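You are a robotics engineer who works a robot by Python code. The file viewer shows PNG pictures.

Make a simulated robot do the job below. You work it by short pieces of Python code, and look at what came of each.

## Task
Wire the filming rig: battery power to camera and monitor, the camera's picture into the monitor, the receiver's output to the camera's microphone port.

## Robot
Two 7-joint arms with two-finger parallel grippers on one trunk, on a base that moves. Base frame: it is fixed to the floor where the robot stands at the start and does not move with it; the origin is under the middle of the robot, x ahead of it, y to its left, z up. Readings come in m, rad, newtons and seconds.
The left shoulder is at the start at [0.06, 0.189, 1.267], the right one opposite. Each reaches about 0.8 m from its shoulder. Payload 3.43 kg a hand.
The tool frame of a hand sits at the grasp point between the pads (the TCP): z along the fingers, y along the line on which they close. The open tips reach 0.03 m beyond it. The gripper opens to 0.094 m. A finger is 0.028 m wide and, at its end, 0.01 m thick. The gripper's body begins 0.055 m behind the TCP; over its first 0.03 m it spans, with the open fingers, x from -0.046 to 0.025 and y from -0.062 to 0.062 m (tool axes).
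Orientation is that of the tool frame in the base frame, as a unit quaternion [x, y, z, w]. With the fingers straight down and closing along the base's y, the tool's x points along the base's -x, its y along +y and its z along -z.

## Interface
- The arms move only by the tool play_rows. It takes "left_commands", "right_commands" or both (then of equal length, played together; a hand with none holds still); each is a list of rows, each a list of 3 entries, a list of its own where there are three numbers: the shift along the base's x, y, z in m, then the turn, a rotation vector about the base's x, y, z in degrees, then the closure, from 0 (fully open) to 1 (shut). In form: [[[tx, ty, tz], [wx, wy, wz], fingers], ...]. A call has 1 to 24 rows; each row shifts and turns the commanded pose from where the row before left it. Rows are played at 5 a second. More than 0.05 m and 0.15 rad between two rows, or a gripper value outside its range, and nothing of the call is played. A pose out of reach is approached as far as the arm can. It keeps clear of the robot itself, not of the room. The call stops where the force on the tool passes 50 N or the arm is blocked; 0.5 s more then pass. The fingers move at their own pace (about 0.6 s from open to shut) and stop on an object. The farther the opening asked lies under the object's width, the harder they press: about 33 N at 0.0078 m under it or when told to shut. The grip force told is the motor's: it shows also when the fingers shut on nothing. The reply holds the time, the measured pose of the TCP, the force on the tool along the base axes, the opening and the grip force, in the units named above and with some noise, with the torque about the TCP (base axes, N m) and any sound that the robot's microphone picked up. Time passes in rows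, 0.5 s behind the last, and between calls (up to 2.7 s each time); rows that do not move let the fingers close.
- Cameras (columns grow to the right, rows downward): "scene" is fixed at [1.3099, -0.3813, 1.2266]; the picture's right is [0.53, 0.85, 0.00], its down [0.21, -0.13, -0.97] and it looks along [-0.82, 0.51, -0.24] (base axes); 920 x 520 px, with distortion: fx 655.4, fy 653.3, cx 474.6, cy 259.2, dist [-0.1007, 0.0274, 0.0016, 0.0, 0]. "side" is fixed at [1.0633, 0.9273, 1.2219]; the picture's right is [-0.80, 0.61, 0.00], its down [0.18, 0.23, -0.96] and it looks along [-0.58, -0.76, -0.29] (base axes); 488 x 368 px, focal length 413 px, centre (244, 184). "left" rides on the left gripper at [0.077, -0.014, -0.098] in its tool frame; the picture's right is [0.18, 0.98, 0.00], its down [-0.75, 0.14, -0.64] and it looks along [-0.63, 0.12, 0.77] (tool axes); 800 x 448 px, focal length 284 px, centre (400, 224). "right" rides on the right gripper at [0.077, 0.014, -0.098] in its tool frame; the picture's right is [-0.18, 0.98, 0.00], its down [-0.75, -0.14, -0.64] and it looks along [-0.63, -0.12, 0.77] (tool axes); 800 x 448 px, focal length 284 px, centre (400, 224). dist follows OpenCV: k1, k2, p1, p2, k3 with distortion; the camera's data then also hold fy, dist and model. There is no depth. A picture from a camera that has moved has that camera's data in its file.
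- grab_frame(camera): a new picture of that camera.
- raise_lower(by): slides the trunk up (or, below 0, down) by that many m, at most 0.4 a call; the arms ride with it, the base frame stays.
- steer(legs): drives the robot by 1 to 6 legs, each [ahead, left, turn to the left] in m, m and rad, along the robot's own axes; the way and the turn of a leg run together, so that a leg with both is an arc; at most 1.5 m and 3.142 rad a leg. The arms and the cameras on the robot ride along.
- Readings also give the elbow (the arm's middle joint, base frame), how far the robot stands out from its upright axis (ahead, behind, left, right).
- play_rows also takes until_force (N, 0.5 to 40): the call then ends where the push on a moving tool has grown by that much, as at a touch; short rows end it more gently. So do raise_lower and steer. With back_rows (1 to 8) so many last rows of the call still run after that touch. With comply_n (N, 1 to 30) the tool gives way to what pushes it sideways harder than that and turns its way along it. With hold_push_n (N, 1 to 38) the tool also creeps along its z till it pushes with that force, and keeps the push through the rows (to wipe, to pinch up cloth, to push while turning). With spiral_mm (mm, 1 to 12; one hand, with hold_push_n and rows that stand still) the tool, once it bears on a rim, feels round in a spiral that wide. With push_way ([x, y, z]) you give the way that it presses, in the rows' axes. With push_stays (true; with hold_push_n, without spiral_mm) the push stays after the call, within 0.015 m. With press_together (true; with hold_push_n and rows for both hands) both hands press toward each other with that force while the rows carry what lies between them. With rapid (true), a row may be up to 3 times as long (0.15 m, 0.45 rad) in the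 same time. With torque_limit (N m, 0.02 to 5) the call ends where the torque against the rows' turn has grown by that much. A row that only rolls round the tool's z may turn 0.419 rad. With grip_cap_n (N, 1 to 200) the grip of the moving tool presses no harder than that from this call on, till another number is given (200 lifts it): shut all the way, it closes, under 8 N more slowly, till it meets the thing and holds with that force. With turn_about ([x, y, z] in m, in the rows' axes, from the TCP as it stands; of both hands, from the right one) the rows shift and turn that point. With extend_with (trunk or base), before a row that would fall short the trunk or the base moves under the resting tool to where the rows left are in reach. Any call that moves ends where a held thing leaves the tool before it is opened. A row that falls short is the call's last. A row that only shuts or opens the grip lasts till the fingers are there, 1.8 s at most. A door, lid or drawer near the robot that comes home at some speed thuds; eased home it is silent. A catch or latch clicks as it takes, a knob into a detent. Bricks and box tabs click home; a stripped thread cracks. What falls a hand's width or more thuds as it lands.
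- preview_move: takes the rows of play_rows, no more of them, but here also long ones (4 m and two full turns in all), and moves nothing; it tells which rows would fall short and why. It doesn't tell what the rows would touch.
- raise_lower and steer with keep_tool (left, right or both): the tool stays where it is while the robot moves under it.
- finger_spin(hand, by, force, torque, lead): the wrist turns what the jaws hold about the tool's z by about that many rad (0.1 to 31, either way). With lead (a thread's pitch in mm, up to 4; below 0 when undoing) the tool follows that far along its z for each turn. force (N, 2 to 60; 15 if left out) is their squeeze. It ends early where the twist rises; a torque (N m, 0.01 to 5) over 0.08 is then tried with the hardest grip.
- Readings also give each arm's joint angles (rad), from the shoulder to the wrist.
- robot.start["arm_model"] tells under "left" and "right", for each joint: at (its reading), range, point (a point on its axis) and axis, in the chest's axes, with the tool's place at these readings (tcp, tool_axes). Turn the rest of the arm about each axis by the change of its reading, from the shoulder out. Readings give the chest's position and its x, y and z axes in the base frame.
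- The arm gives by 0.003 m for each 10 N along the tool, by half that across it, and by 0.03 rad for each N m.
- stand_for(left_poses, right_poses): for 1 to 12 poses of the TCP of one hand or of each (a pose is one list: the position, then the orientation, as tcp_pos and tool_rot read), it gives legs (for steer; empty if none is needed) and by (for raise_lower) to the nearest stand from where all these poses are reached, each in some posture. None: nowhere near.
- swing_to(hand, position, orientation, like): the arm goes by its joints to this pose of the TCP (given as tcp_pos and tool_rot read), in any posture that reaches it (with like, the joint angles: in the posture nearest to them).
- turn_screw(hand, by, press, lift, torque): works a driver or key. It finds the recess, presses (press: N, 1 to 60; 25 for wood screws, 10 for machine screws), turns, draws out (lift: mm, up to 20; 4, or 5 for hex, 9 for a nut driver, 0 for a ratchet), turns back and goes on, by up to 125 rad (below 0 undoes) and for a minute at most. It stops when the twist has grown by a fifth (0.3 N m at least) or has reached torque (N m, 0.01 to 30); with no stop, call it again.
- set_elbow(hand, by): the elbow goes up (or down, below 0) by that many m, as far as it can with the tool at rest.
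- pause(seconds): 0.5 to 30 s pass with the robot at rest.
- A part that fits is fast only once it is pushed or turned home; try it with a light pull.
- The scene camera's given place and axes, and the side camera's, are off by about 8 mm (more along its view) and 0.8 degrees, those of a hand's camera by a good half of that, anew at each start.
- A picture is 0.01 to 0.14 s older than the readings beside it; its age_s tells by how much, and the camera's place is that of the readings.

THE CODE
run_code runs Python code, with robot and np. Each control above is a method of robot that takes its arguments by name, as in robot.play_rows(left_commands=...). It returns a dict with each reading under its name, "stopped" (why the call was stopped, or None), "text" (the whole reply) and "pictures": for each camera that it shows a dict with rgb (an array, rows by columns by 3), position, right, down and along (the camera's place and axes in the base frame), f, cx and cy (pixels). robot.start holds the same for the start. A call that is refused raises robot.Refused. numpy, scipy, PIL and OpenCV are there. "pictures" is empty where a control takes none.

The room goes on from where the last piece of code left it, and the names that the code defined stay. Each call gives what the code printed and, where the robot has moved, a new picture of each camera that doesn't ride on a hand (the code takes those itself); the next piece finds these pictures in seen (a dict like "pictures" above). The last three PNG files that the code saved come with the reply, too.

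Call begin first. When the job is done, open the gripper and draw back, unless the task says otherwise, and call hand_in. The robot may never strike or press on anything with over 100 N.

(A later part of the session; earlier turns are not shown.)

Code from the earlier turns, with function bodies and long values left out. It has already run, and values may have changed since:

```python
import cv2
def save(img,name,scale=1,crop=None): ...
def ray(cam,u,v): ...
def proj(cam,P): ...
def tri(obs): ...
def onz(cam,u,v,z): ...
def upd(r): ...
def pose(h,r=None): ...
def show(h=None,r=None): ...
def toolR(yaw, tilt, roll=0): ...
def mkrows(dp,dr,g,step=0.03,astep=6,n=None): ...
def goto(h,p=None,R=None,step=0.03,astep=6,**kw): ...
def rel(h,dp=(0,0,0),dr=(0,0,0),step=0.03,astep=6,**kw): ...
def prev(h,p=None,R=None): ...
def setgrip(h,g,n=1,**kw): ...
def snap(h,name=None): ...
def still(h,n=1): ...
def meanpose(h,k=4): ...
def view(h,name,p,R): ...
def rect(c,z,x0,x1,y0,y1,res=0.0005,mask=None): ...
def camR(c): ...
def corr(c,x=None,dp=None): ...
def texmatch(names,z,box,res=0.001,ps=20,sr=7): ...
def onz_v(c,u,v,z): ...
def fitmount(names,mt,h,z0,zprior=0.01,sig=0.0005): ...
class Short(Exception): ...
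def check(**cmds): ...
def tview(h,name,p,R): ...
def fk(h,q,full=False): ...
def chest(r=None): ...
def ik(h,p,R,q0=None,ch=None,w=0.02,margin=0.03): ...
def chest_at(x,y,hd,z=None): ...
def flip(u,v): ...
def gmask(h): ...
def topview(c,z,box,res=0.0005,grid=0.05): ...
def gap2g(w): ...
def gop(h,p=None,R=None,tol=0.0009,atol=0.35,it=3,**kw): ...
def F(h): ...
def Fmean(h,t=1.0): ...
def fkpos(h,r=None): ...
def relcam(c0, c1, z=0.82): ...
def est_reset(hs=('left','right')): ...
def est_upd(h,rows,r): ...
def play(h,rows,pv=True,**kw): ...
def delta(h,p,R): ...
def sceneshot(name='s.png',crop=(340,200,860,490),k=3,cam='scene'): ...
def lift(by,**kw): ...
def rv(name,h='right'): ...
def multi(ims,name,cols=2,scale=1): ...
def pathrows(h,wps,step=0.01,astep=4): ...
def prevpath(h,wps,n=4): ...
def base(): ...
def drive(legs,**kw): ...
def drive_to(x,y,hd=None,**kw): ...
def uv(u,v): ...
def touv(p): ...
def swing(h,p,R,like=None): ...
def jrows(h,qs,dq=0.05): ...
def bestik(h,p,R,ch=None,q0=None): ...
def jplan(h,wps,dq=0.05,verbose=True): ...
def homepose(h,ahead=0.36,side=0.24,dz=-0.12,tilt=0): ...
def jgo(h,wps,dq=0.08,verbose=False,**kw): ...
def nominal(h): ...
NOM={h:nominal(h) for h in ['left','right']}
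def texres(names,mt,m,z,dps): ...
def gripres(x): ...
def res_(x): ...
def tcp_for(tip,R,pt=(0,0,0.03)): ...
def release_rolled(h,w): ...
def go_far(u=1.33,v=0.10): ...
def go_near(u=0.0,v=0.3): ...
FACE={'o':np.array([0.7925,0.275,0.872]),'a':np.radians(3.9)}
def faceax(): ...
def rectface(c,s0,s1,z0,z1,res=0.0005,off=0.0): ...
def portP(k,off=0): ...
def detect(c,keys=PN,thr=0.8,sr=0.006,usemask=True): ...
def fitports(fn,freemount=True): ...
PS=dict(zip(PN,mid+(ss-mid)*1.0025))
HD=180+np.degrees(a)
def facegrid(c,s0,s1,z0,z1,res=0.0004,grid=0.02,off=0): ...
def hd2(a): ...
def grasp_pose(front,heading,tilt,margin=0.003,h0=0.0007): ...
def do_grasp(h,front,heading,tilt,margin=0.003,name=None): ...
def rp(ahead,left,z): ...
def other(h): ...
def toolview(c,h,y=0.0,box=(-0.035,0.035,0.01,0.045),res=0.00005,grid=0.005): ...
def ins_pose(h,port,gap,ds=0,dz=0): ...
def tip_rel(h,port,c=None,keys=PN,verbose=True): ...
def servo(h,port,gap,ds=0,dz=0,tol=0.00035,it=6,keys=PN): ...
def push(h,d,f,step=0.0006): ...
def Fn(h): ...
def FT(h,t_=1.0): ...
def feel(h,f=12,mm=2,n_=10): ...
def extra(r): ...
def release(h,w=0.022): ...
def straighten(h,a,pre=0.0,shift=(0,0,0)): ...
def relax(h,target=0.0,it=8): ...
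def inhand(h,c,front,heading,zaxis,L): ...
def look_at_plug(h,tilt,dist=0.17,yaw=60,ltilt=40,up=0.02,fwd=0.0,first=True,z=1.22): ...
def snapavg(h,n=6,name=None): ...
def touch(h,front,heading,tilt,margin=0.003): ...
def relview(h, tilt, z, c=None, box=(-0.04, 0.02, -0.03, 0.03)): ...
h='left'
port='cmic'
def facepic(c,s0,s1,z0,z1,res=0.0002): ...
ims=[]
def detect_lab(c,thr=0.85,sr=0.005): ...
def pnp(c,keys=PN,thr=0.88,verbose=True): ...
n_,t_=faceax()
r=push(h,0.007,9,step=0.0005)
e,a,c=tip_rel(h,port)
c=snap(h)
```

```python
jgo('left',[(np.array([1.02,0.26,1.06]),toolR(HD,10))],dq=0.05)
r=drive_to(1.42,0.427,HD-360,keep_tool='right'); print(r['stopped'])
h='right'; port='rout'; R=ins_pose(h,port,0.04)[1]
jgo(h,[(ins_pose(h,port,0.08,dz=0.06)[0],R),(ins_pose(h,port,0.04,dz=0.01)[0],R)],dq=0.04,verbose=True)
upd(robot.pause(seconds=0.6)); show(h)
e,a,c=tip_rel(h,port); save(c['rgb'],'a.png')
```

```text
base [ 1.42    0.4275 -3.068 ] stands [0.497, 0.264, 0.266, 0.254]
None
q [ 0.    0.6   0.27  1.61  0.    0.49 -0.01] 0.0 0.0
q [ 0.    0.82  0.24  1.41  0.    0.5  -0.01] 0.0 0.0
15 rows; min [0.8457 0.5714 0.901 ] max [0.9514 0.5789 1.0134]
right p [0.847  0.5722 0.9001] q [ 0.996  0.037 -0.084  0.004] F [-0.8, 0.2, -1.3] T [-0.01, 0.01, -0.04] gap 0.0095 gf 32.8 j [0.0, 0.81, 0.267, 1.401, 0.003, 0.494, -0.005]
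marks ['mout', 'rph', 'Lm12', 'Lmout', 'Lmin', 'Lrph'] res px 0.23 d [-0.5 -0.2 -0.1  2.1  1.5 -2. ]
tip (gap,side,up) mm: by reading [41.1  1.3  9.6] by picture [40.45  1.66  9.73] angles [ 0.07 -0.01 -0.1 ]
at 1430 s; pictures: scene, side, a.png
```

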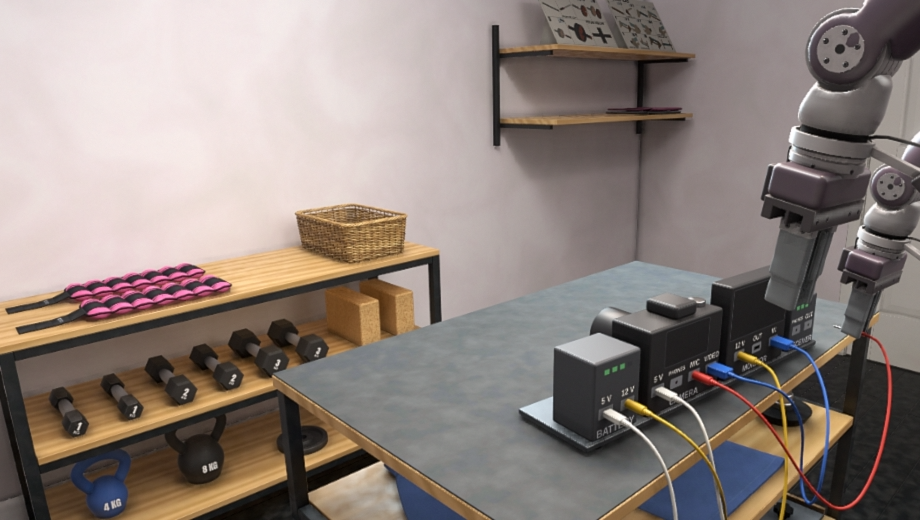

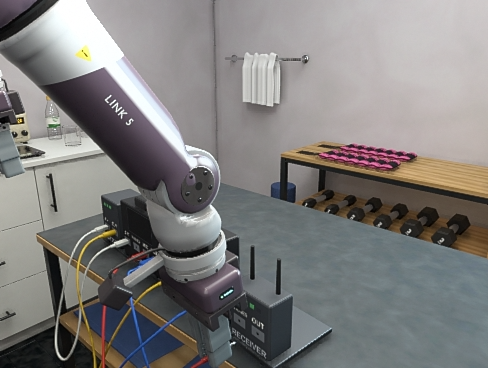

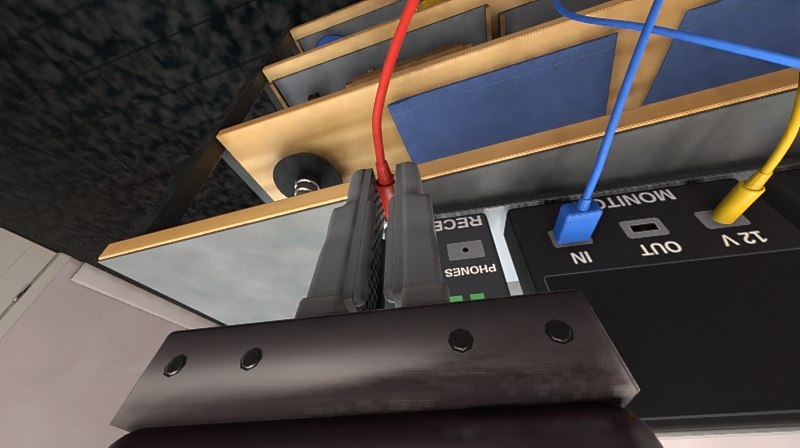

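```python
r=goto(h,*ins_pose(h,port,0.025),step=0.005,until_force=4); print(r['stopped'])
r=goto(h,*ins_pose(h,port,0.010),step=0.003,until_force=4); print(r['stopped'])
e,a,c=tip_rel(h,port)
e=servo(h,port,0.003,dz=0.0004,tol=0.0004)
e,a,c=tip_rel(h,port); save(c['rgb'],'a.png'); print(Fn(h))
r=push(h,0.009,3.5); print(Fn(h)); e,a,c=tip_rel(h,port)
```

```text
None
None
marks ['mout', 'rph', 'Lmout', 'Lmin', 'Lrph'] res px 0.23 d [ 1.4  0.   0.4  2.   2.1 -1.6]
tip (gap,side,up) mm: by reading [ 8.8  1.2 -0.6] by picture [9.97 1.53 0.09] angles [ 0.1  -0.04 -0.14]
  tip [9.97 1.54 0.09] [ 0.1  -0.04 -0.14]
  tip [ 2.8  -0.01  0.59] [ 0.13  0.07 -0.17]
marks ['mout', 'rph', 'Lmout', 'Lmin', 'Lrph'] res px 0.22 d [ 0.5 -1.1  0.4  0.2  2.3 -2.6]
tip (gap,side,up) mm: by reading [ 2.5  0.7 -0.1] by picture [ 2.78 -0.01  0.58] angles [ 0.13  0.07 -0.16]
[-0.3 -0.2 -0.7]
STOPPED: stopped in row 11 (right hand): the force on the tool changed by as much as was asked; the commanded pose now lies on the row's line, as far along as the tool got
[]
[0.7 2.3 0.5]
marks ['mout', 'rph', 'Lmout', 'Lmin', 'Lrph'] res px 0.25 d [ 1.9 -0.5 -0.4  2.7  1.8 -0.6]
tip (gap,side,up) mm: by reading [-3.9  0.6  1.5] by picture [-2.2   0.37  1.37] angles [ 0.21  0.14 -0.29]
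at 1436 s; pictures: scene, side, a.png
```

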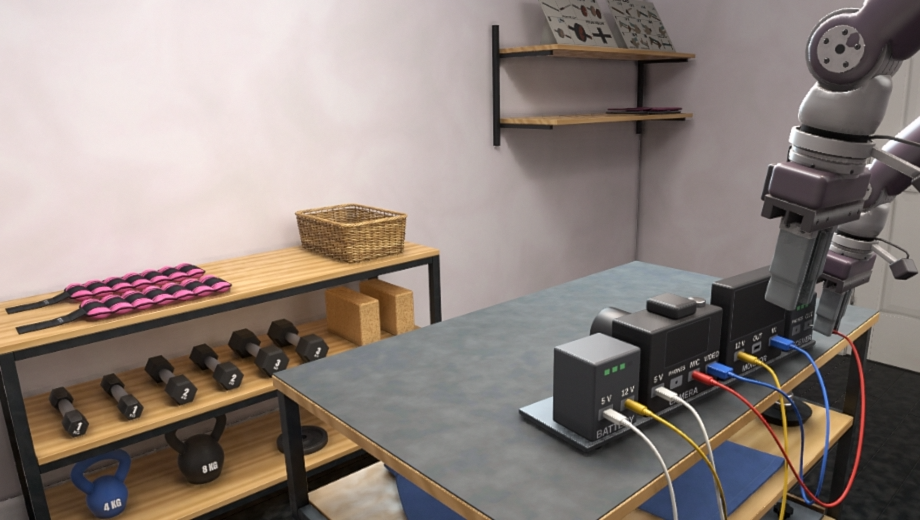

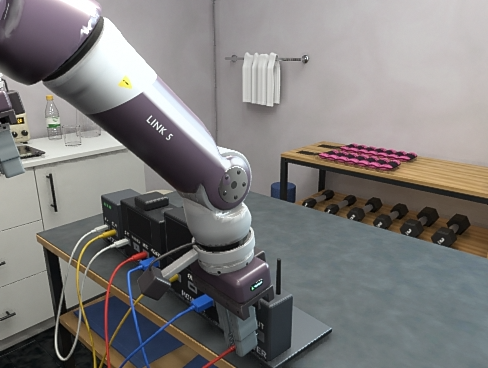

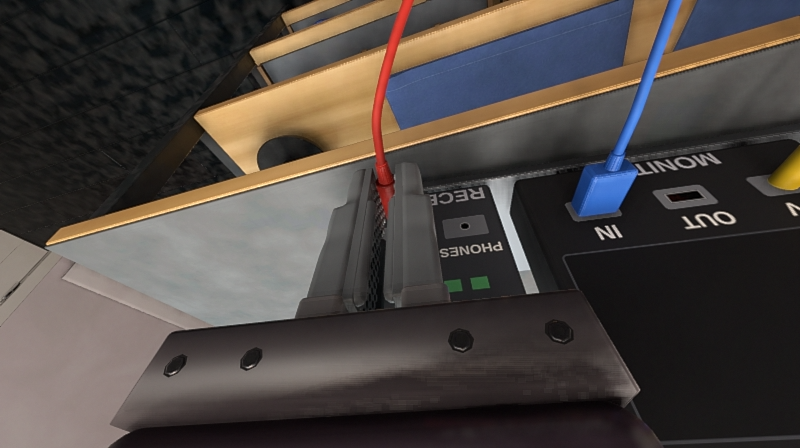

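```python
rel(h,t_*0.0006+[0,0,0.0002],step=0.001); upd(robot.pause(seconds=0.5)); print(Fn(h))
r=push(h,0.012,7,step=0.0005); print(extra(r),Fn(h)); e,a,c=tip_rel(h,port)
f=Fn(h); rel(h,t_*f[1]*0.0002+[0,0,f[2]*0.0002],step=0.001); upd(robot.pause(seconds=0.5)); print(Fn(h))
```

```text
[0.2 0.6 0.7]
STOPPED: stopped in row 18 (right hand): the force on the tool changed by as much as was asked; the commanded pose now lies on the row's line, as far along as the tool got
[]
["stopped in row 18 (right hand): the force on the tool changed by as much as was asked; the commanded pose now lies on the row's line, as far along as the tool got"] [ 2.6 -2.1 -0.2]
marks ['mout', 'Lmout', 'Lmin', 'Lrph'] res px 0.31 d [ 1.3  0.1 -0.   1.7  2.  -2.8]
tip (gap,side,up) mm: by reading [-9.1 -0.3  0.7] by picture [-7.96  0.18  0.98] angles [-0.03 -0.54  0.09]
[ 2.4 -2.3 -0.6]
at 1442 s; pictures: scene, side
```

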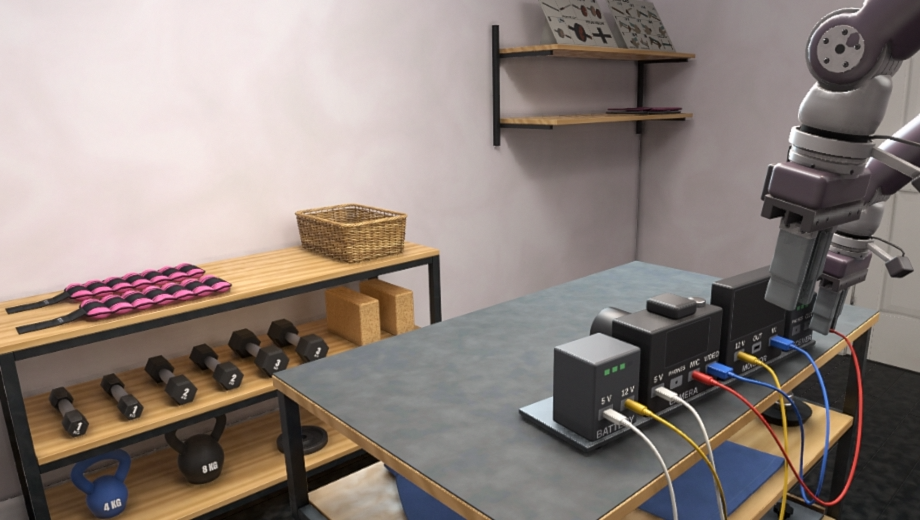

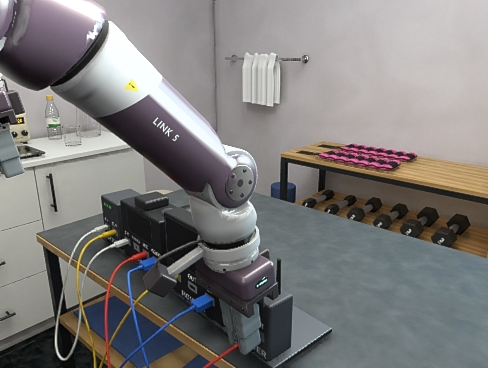

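```python
r=straighten(h,a,pre=0.5,shift=(0,-0.0003,0)); print(Fn(h))
r=push(h,0.012,13,step=0.0005); print(extra(r),Fn(h)); e,a,c=tip_rel(h,port); save(c['rgb'],'a.png')
```

```text
[ 3.4  0.8 -0.1]
STOPPED: stopped in row 24 (right hand): the force on the tool changed by as much as was asked; the commanded pose now lies on the row's line, as far along as the tool got
[]
['heard: snap', "stopped in row 24 (right hand): the force on the tool changed by as much as was asked; the commanded pose now lies on the row's line, as far along as the tool got"] [3.9 0.4 1.2]
marks ['mout', 'Lmin', 'Lrph'] res px 0.19 d [ 0.1 -0.5  0.6  0.7  1.2 -1.8]
tip (gap,side,up) mm: by reading [-13.5   0.4   0.4] by picture [-13.54   0.22   1.15] angles [ 0.16  0.49 -0.27]
at 1448 s; pictures: scene, side, a.png
```

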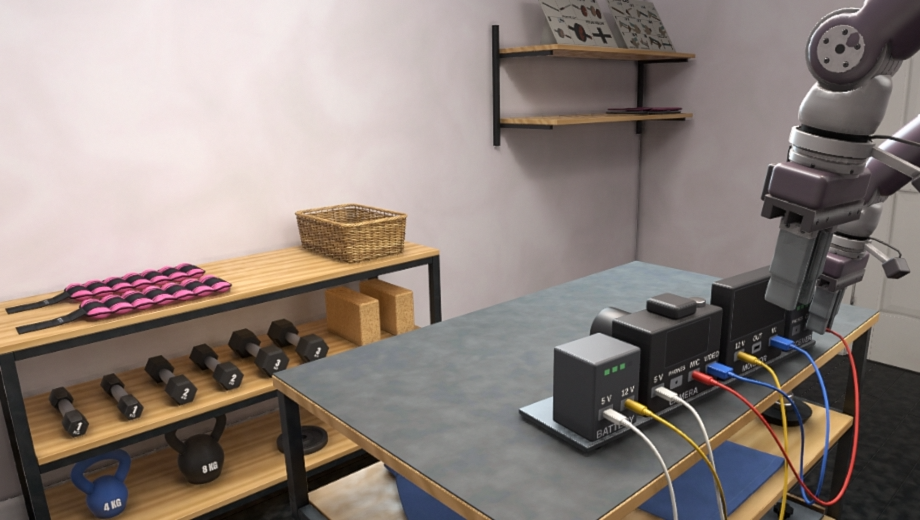

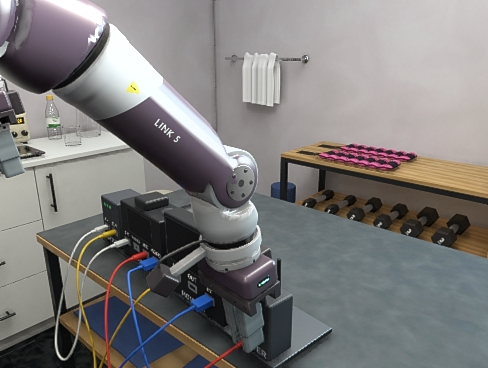

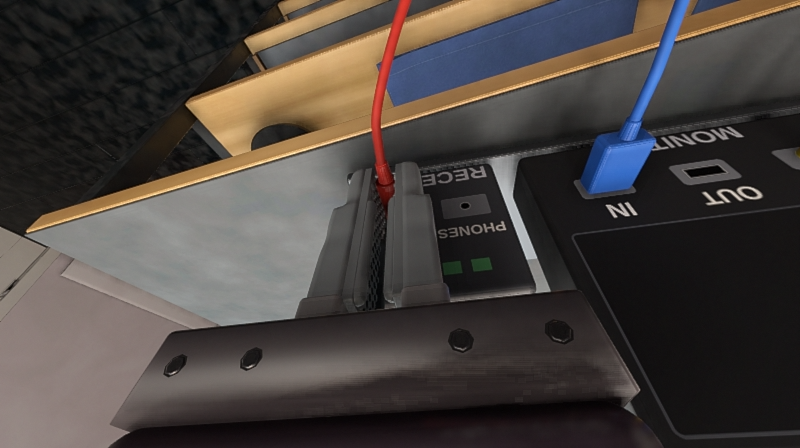

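```python
r=push(h,0.007,9,step=0.0005); print(extra(r),Fn(h)); e,a,c=tip_rel(h,port)
relax(h); e,a,c=tip_rel(h,port)
relax(h,-3.5); e,a,c=tip_rel(h,port)
relax(h); e,a,c=tip_rel(h,port)
if e[0]<-0.0128: release(h,0.022); rel(h,[0.03,0,0.05],step=0.02)
c=snap(h); save(c['rgb'],'a.png')
```

```text
STOPPED: stopped in row 9 (right hand): the force on the tool changed by as much as was asked; the commanded pose now lies on the row's line, as far along as the tool got
[]
["stopped in row 9 (right hand): the force on the tool changed by as much as was asked; the commanded pose now lies on the row's line, as far along as the tool got"] [ 4.3 -0.6  1.6]
marks ['mout', 'Lmout', 'Lmin', 'Lrph'] res px 0.22 d [ 0.4 -0.4  0.6  0.9  2.4 -2. ]
tip (gap,side,up) mm: by reading [-13.6   0.3   0.4] by picture [-13.42   0.27   1.29] angles [ 0.17  0.53 -0.25]
relaxed [-1.  -0.4  0.7] 3
marks ['mout', 'Lmout', 'Lmin', 'Lrph'] res px 0.29 d [ 0.3 -0.3 -0.2  1.7  2.2 -1.3]
tip (gap,side,up) mm: by reading [-13.3   0.2   1.3] by picture [-13.21   0.31   1.36] angles [ 0.42  0.85 -0.26]
relaxed [-2.5 -0.7  0.5] 1
marks ['mout', 'Lmout', 'Lmin', 'Lrph'] res px 0.29 d [ 0.4 -0.3 -0.3  1.7  2.2 -1.3]
tip (gap,side,up) mm: by reading [-13.4   0.3   1.3] by picture [-13.21   0.31   1.36] angles [ 0.42  0.85 -0.26]
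relaxed [-1.  -0.8  0.3] 0
marks ['mout', 'Lmout', 'Lmin', 'Lrph'] res px 0.3 d [ 0.4 -0.3 -0.3  1.7  2.2 -1.3]
tip (gap,side,up) mm: by reading [-13.4   0.3   1.3] by picture [-13.21   0.31   1.36] angles [ 0.42  0.85 -0.26]
[] [ 0.4 -0.   0.3] 0.0216
[]
[]
at 1462 s; pictures: scene, side, a.png
```

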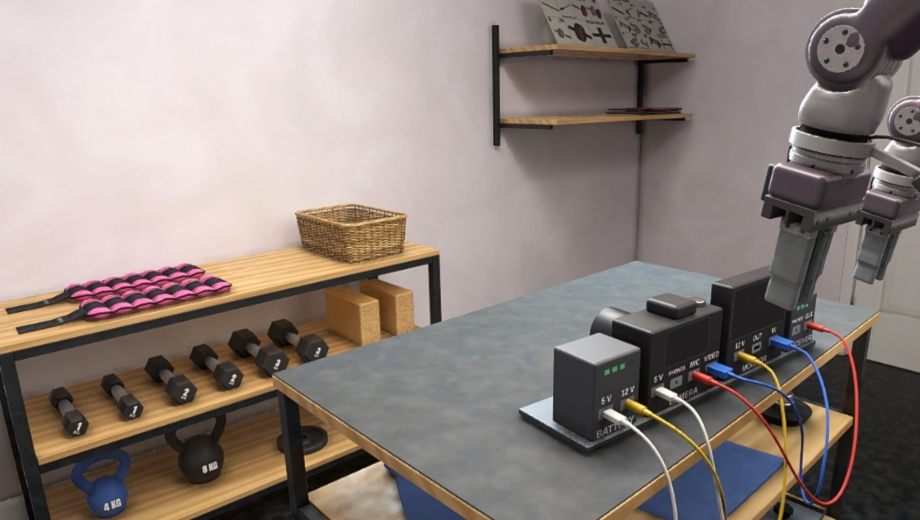

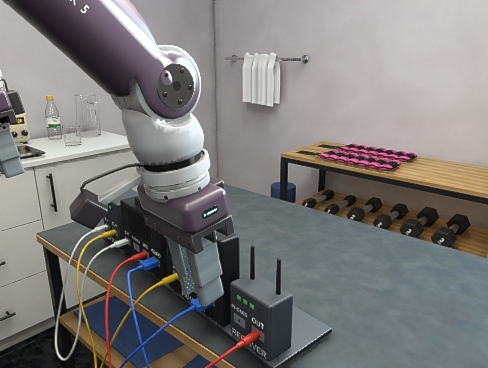

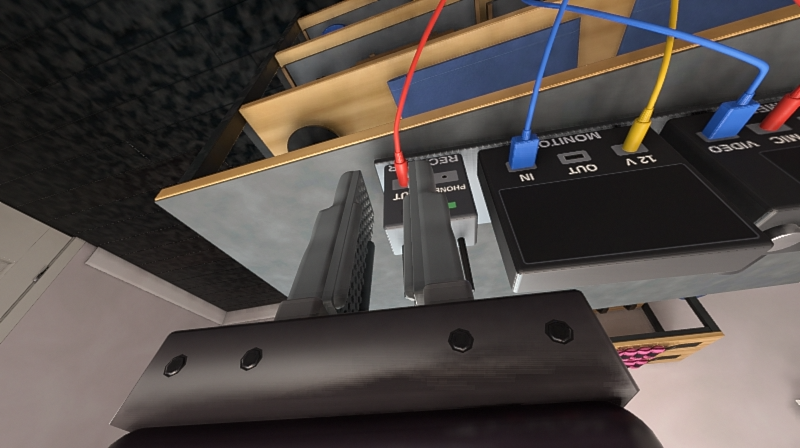

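```python
jgo('right',[(np.array([1.0,0.68,1.06]),toolR(HD,10))],dq=0.05)
h='left'; setgrip(h,gap2g(0.004))
n_,t_=faceax()
def campose(s,z,gap=0.018,tilt=0):
    R=toolR(HD+90,tilt); cam=FACE['o']*[1,1,0]+t_*s+n_*gap+[0,0,z]
    return cam-R.apply(NOM['left']['position']),R
p,R=campose(-0.125,1.03); print(p)
jgo(h,[(p+[0.05,0,0.10],R)],dq=0.06,verbose=True)
goto(h,p+[0,0,0.06],R,step=0.02); r=goto(h,p,R,step=0.005,until_force=4); upd(robot.pause(seconds=0.6))
c=snap(h,'v1'); save(c['rgb'],'a.png')
def plugzoom(c,k,res=0.00008):
    cc=corr(c); A,B=np.meshgrid(np.arange(-0.016,0.016,res),np.arange(-0.008,0.034,res))
    P=portP(k)+[0,0,0.003]+A[...,None]*t_+B[...,None]*n_-cc['position']; w=P@cc['along']
    u=(P@cc['right'])/w*cc['f']+cc['cx']-0.5; v=(P@cc['down'])/w*cc['f']+cc['cy']-0.5
    im=cv2.remap(c['rgb'],u.astype('f4'),v.astype('f4'),cv2.INTER_CUBIC); cv2.putText(im,k,(5,20),0,0.7,(0,255,0),2); return im
ims=[plugzoom(c,'b5')]
for s,k in ((-0.088,'b12'),(-0.032,'c5')):
    p,R=campose(s,1.035); goto(h,p,R,step=0.005,until_force=4); upd(robot.pause(seconds=0.6)); c=snap(h,'v'+k); ims.append(plugzoom(c,k))
multi(ims,'b.png',3,1)
```

```text
[0.8399 0.0757 0.9318]
q [ 0.24  0.86 -0.21  1.48  0.    0.93  1.33] 0.0018 0.076
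Traceback (most recent call last):
  File "code143", line 8, in <module>
    jgo(h,[(p+[0.05,0,0.10],R)],dq=0.06,verbose=True)
    ~~~^^^^^^^^^^^^^^^^^^^^^^^^^^^^^^^^^^^^^^^^^^^^^^
  File "code40", line 7, in jgo
    rows=jplan(h,wps,dq,verbose); r=play(h,rows,**kw)
  File "code38", line 15, in jplan
    if e1>0.001 or e2>0.01: raise Short('no ik')
                            ^^^^^^^^^^^^^^^^^^^^
Short: no ik
at 1466 s; pictures: scene, side
```

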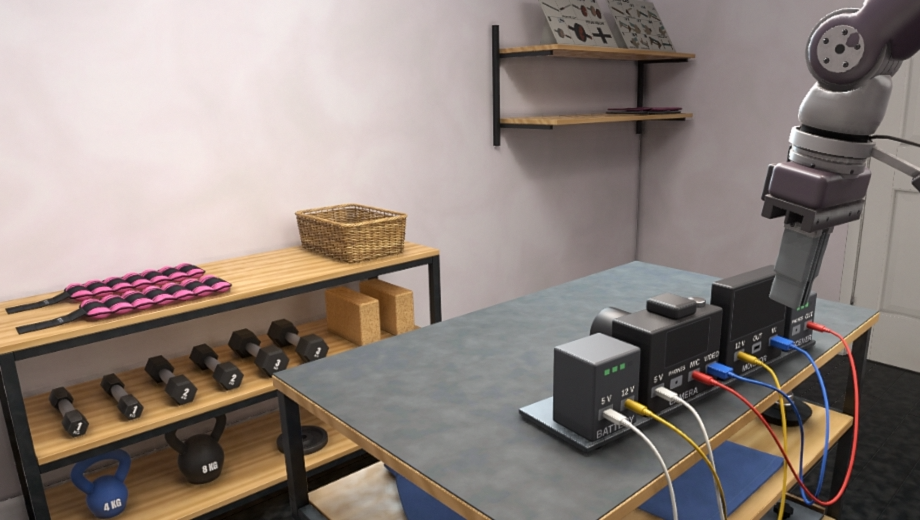

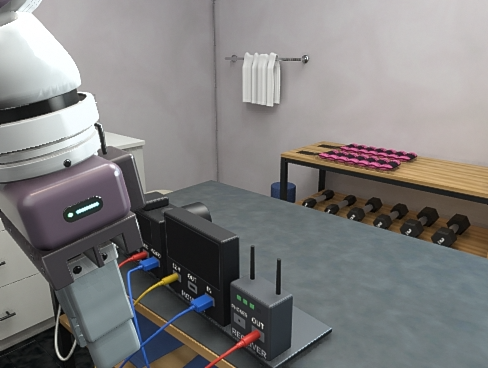

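```python
lift(0.14)
p,R=campose(-0.125,1.03)
jgo(h,[(p+[0.05,0,0.12],R)],dq=0.06,verbose=True)
goto(h,p+[0,0,0.06],R,step=0.02); r=goto(h,p,R,step=0.005,until_force=4); upd(robot.pause(seconds=0.6))
c=snap(h,'v1'); save(c['rgb'],'a.png')
def plugzoom(c,k,res=0.00008):
    cc=corr(c); A,B=np.meshgrid(np.arange(-0.016,0.016,res),np.arange(-0.008,0.034,res))
    P=portP(k)+[0,0,0.003]+A[...,None]*t_+B[...,None]*n_-cc['position']; w=P@cc['along']
    u=(P@cc['right'])/w*cc['f']+cc['cx']-0.5; v=(P@cc['down'])/w*cc['f']+cc['cy']-0.5
    im=cv2.remap(c['rgb'],u.astype('f4'),v.astype('f4'),cv2.INTER_CUBIC); cv2.putText(im,k,(5,20),0,0.7,(0,255,0),2); return im
ims=[plugzoom(c,'b5')]
for s,k in ((-0.088,'b12'),(-0.032,'c5')):
    p,R=campose(s,1.035); goto(h,p,R,step=0.005,until_force=4); upd(robot.pause(seconds=0.6)); c=snap(h,'v'+k); ims.append(plugzoom(c,k))
multi(ims,'b.png',3,1)
```

```text
q [0.24 0.95 0.14 1.22 0.   0.83 1.33] 0.0 0.0
24 rows; min [0.8889 0.0764 1.0513] max [0.97   0.1713 1.1953]
at 1485 s; pictures: scene, side, a.png, b.png
```

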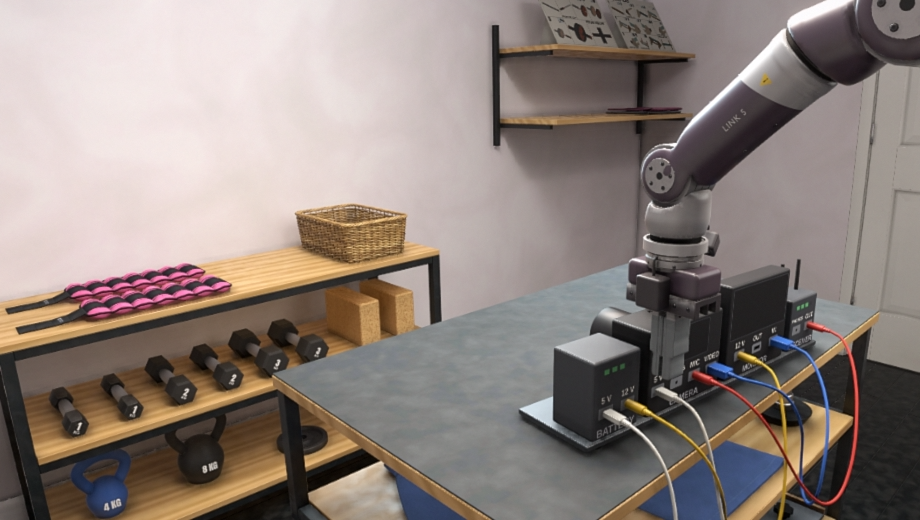

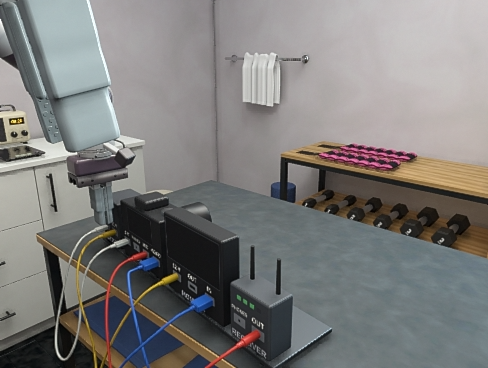

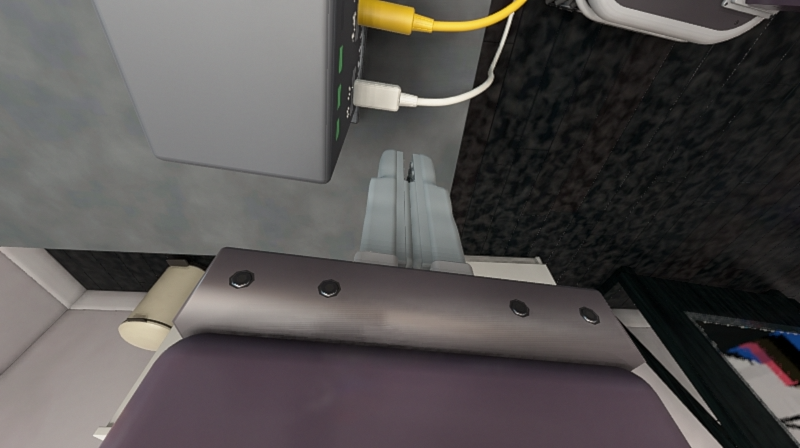

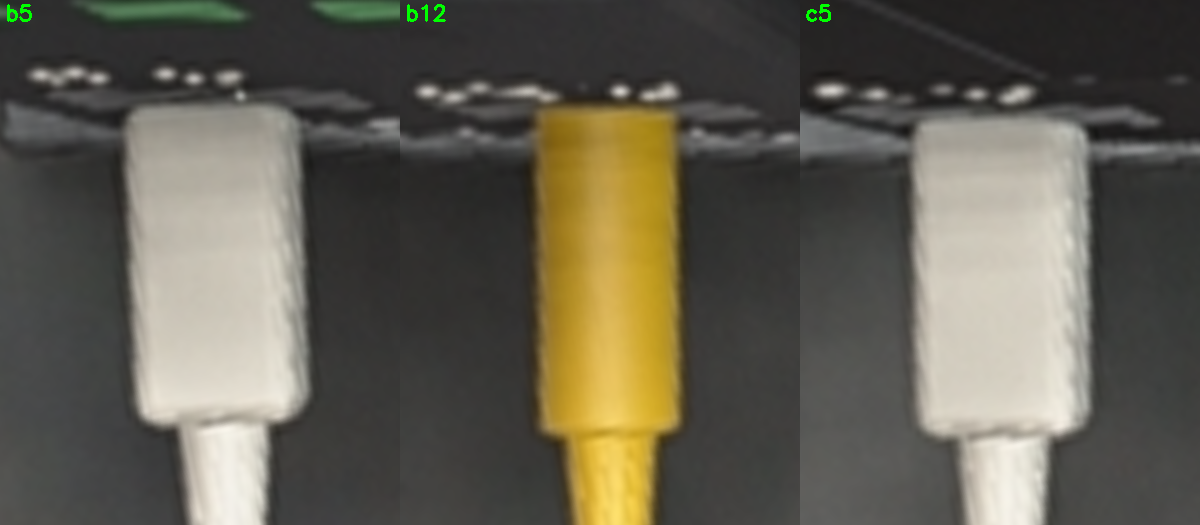

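```python
ims=[]
p,R=campose(-0.032,1.055); goto(h,p,R,step=0.01)
for k in ('cmic','cvid','m12','min','rout'):
    p,R=campose(PS[k]+0.05,1.055,gap=0.02); r=goto(h,p,R,step=0.008,until_force=4); upd(robot.pause(seconds=0.6)); c=snap(h,'v'+k); ims.append(plugzoom(c,k,0.0001))
    if r['stopped']: break
multi(ims,'b.png',len(ims),1)
```

```text
Traceback (most recent call last):
  File "code145", line 4, in <module>
    p,R=campose(PS[k]+0.05,1.055,gap=0.02); r=goto(h,p,R,step=0.008,until_force=4); upd(robot.pause(seconds=0.6)); c=snap(h,'v'+k); ims.append(plugzoom(c,k,0.0001))
                                              ~~~~^^^^^^^^^^^^^^^^^^^^^^^^^^^^^^^^
  File "code5", line 34, in goto
    return play(h,mkrows(dp,dr,grip[h],step,astep),**kw)
  File "code21", line 19, in play
    if pv and any(np.any(r_[0]) or np.any(r_[1]) for r_ in ch): check(**{h+'_commands':ch})
                                                                ~~~~~^^^^^^^^^^^^^^^^^^^^^^
  File "code11", line 24, in check
    if 'every row is in reach' not in t: raise Short(t)
                                         ^^^^^^^^^^^^^^
Short: left hand would fall short: row 1, 3, 5, 7, 9, 11 (row 1: joint 6 at its end (1 is at the shoulder); short by 0.004 m and 0.0 rad; no clear posture reaches the last pose from here; it does with the base 0.1 m ahead and 0.0 to the left; it does with the tool turned by [-0.035, 0.524, 0.0] rad about the base axes; with extend_with the robot looks for a place from which the rows are in reach)
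at 1496 s; pictures: scene, side
```

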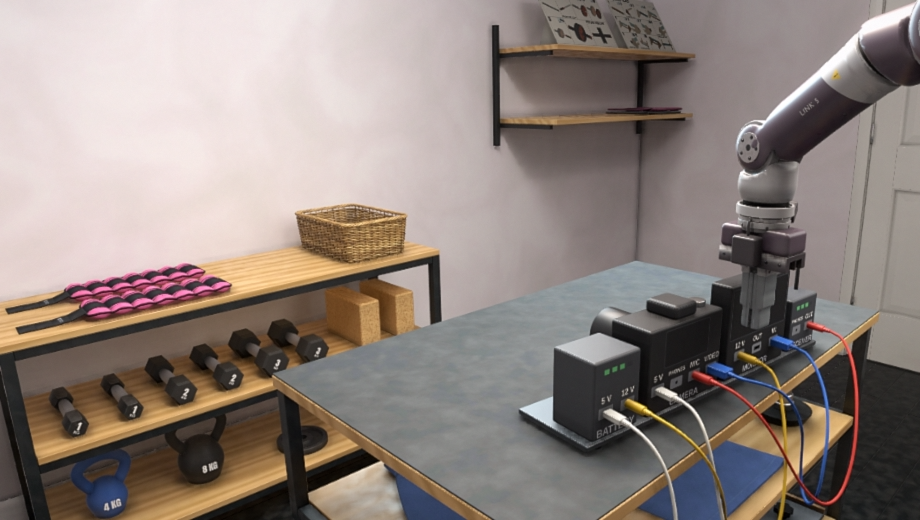

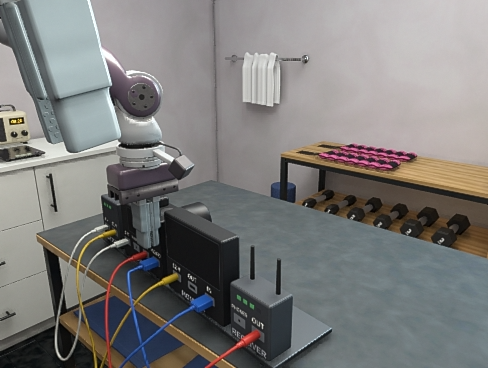

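```python
print(len(ims))
r=lift(0.10); print(r['stopped'])
jgo('right',[homepose('right')],dq=0.06)
drive_to(1.38,0.68,HD-360)
for k in ('min','rout'):
    p,R=campose(PS[k]+0.05,1.055,gap=0.02)
    if k=='min': goto(h,p+[0,0,0.09],R,step=0.02)
    r=goto(h,p,R,step=0.008,until_force=4); upd(robot.pause(seconds=0.6)); c=snap(h,'v'+k); ims.append(plugzoom(c,k,0.0001))
    if r['stopped']: break
multi(ims,'b.png',len(ims),1)
```

```text
3
None
base [ 1.3829  0.6774 -3.066 ] stands [0.652, 0.261, 0.267, 0.292]
at 1514 s; pictures: scene, side, b.png
```

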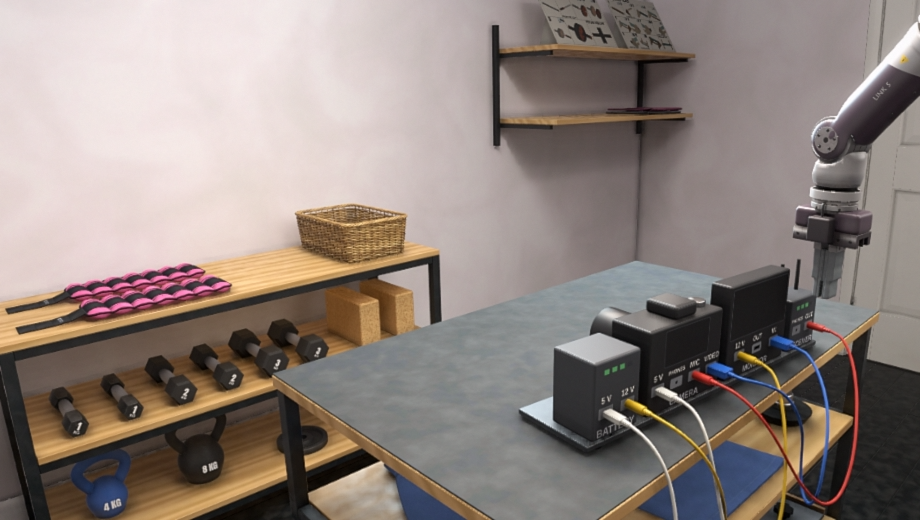

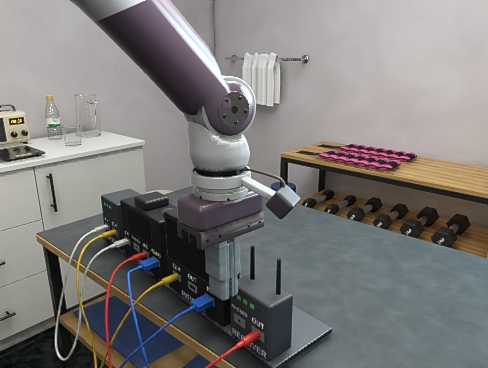

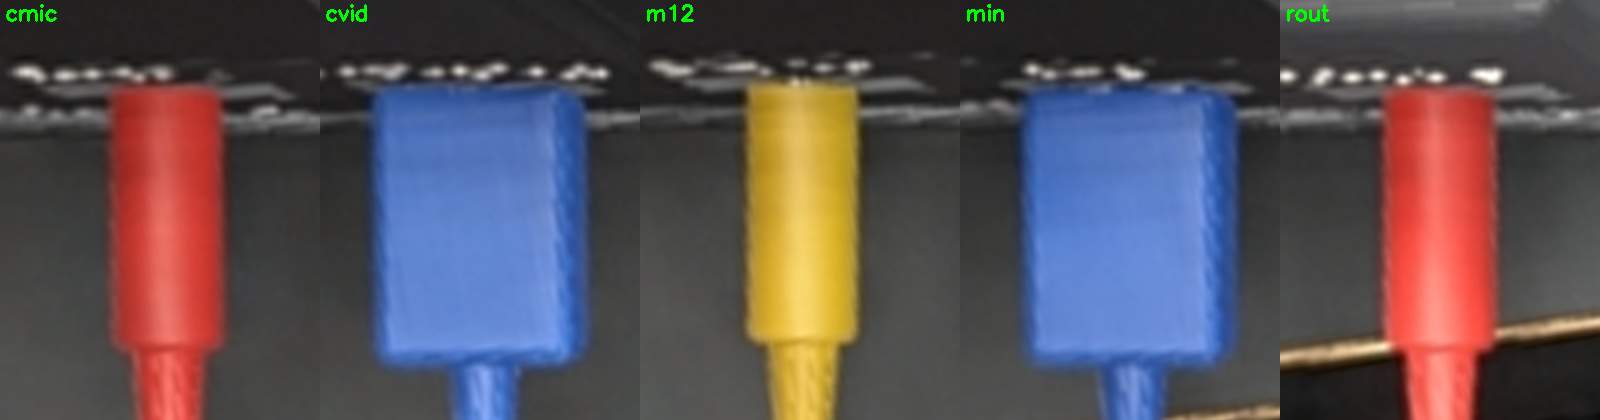

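```python
rel('left',[0.03,0,0.10],step=0.02)
jgo('left',[homepose('left')],dq=0.06)
for h_ in ('left','right'): setgrip(h_,0.0,3)
drive_to(1.52,0.55,HD-360)
r=upd(robot.pause(seconds=3)); print(extra(r)); show('left'); show('right')
sceneshot('a.png',(500,240,920,520),3)
c=robot.grab_frame(camera='side')['pictures']['side']; save(c['rgb'],'b.png',4,(30,170,340,368))
```

```text
base [ 1.5216  0.5472 -3.063 ] stands [0.407, 0.264, 0.301, 0.303]
[]
left p [1.1779 0.2837 1.2648] q [ 0.999  0.039  0.001 -0.002] F [0.3, 0.3, -0.1] T [0.03, -0.02, -0.01] gap 0.0936 gf 0.2 j [0.166, 0.234, 0.108, 2.211, 0.005, 0.593, -0.168]
right p [1.1402 0.7611 1.2644] q [ 0.999  0.037  0.002 -0.002] F [-0.7, 0.9, 0.4] T [-0.02, 0.02, 0.01] gap 0.0935 gf 0.0 j [0.175, 0.093, 0.374, 2.051, -0.005, 0.628, -0.169]
at 1532 s; pictures: scene, side, a.png, b.png
```

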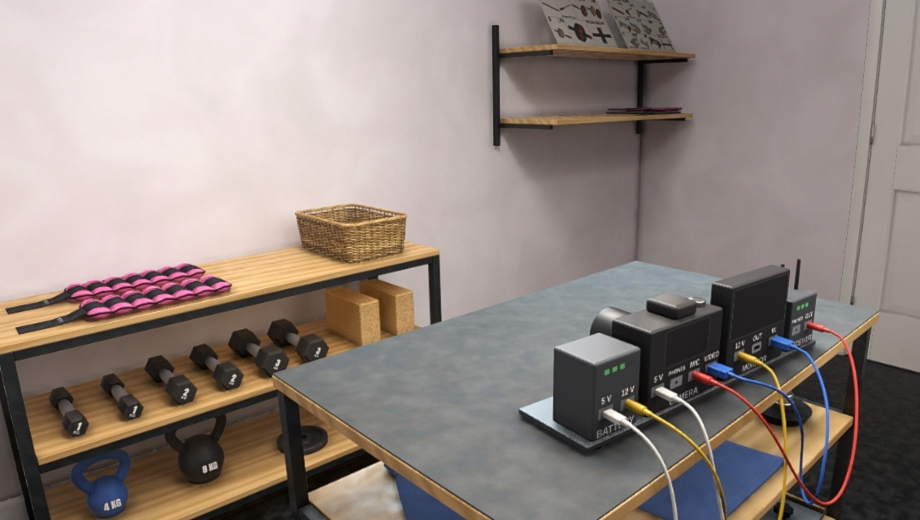

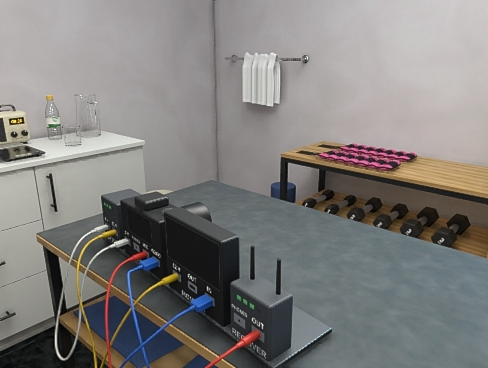

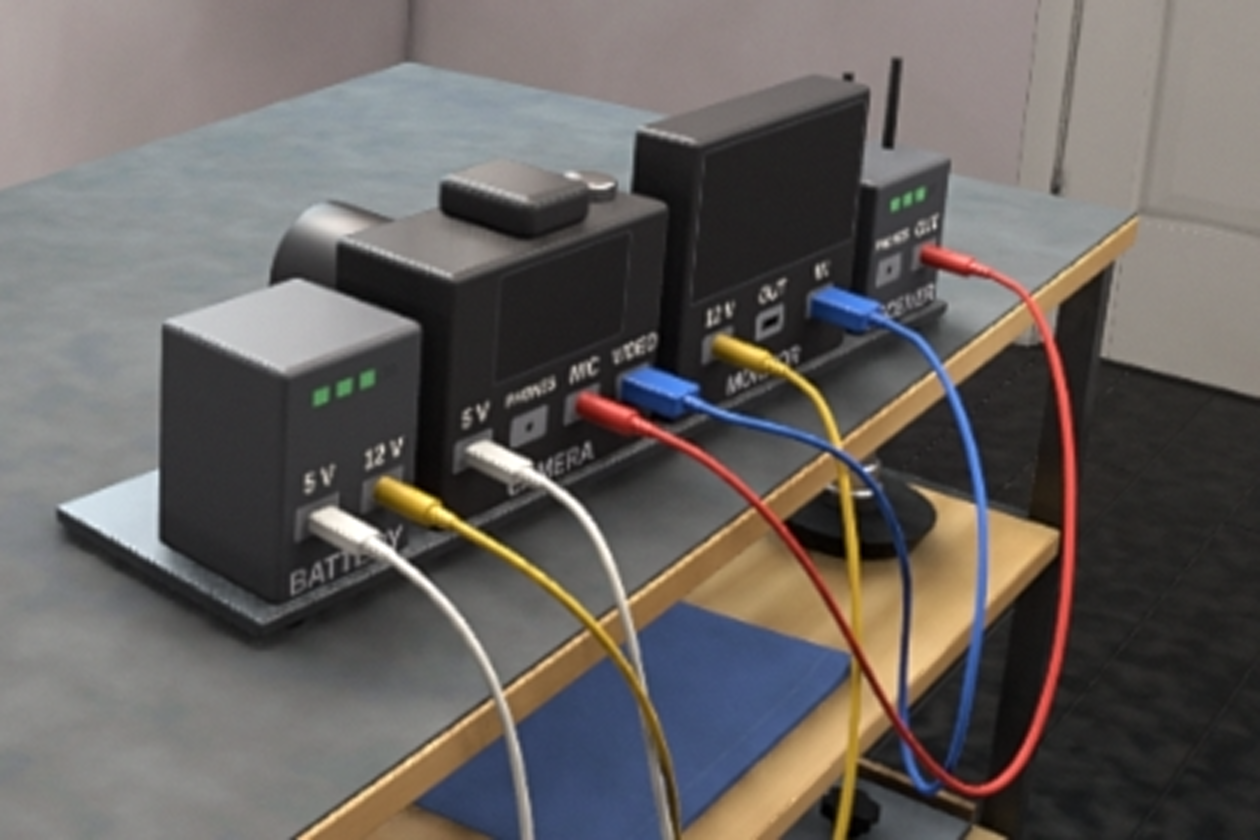

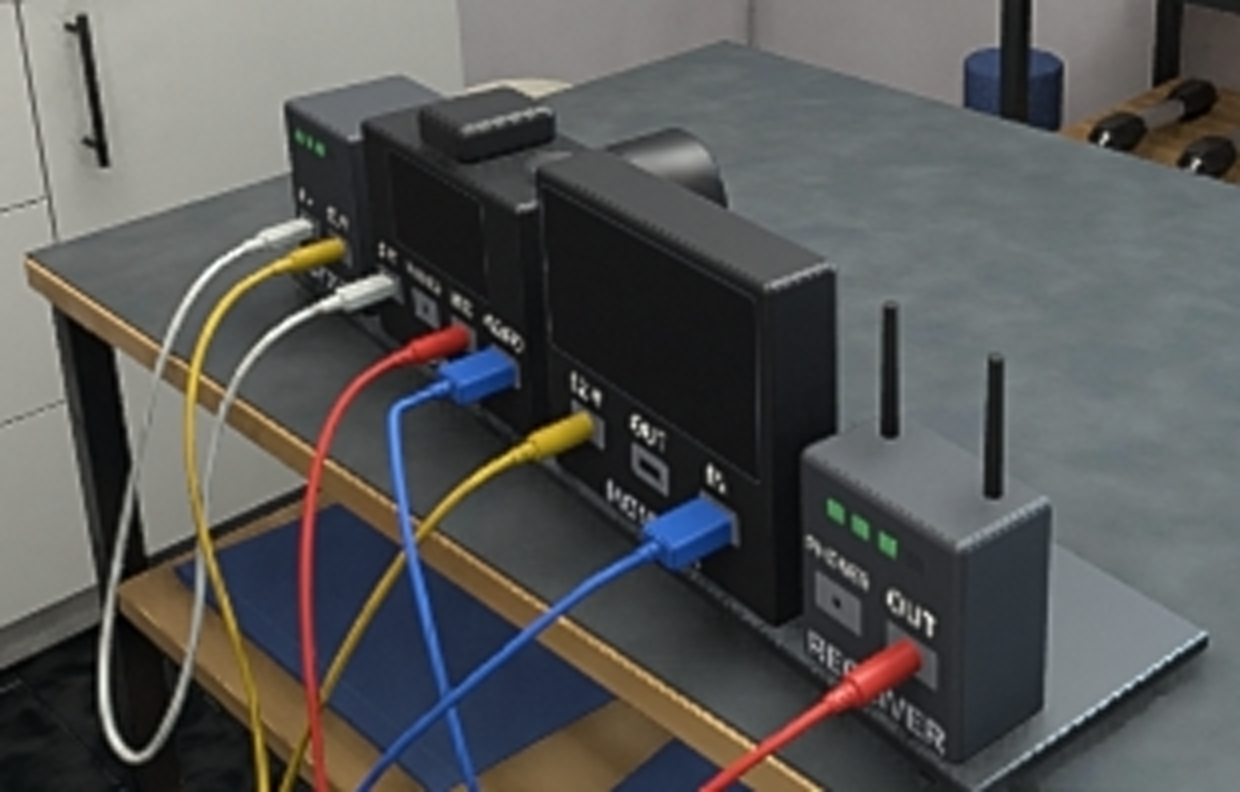

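Request:
hand_in()

```text
Handed in.
```

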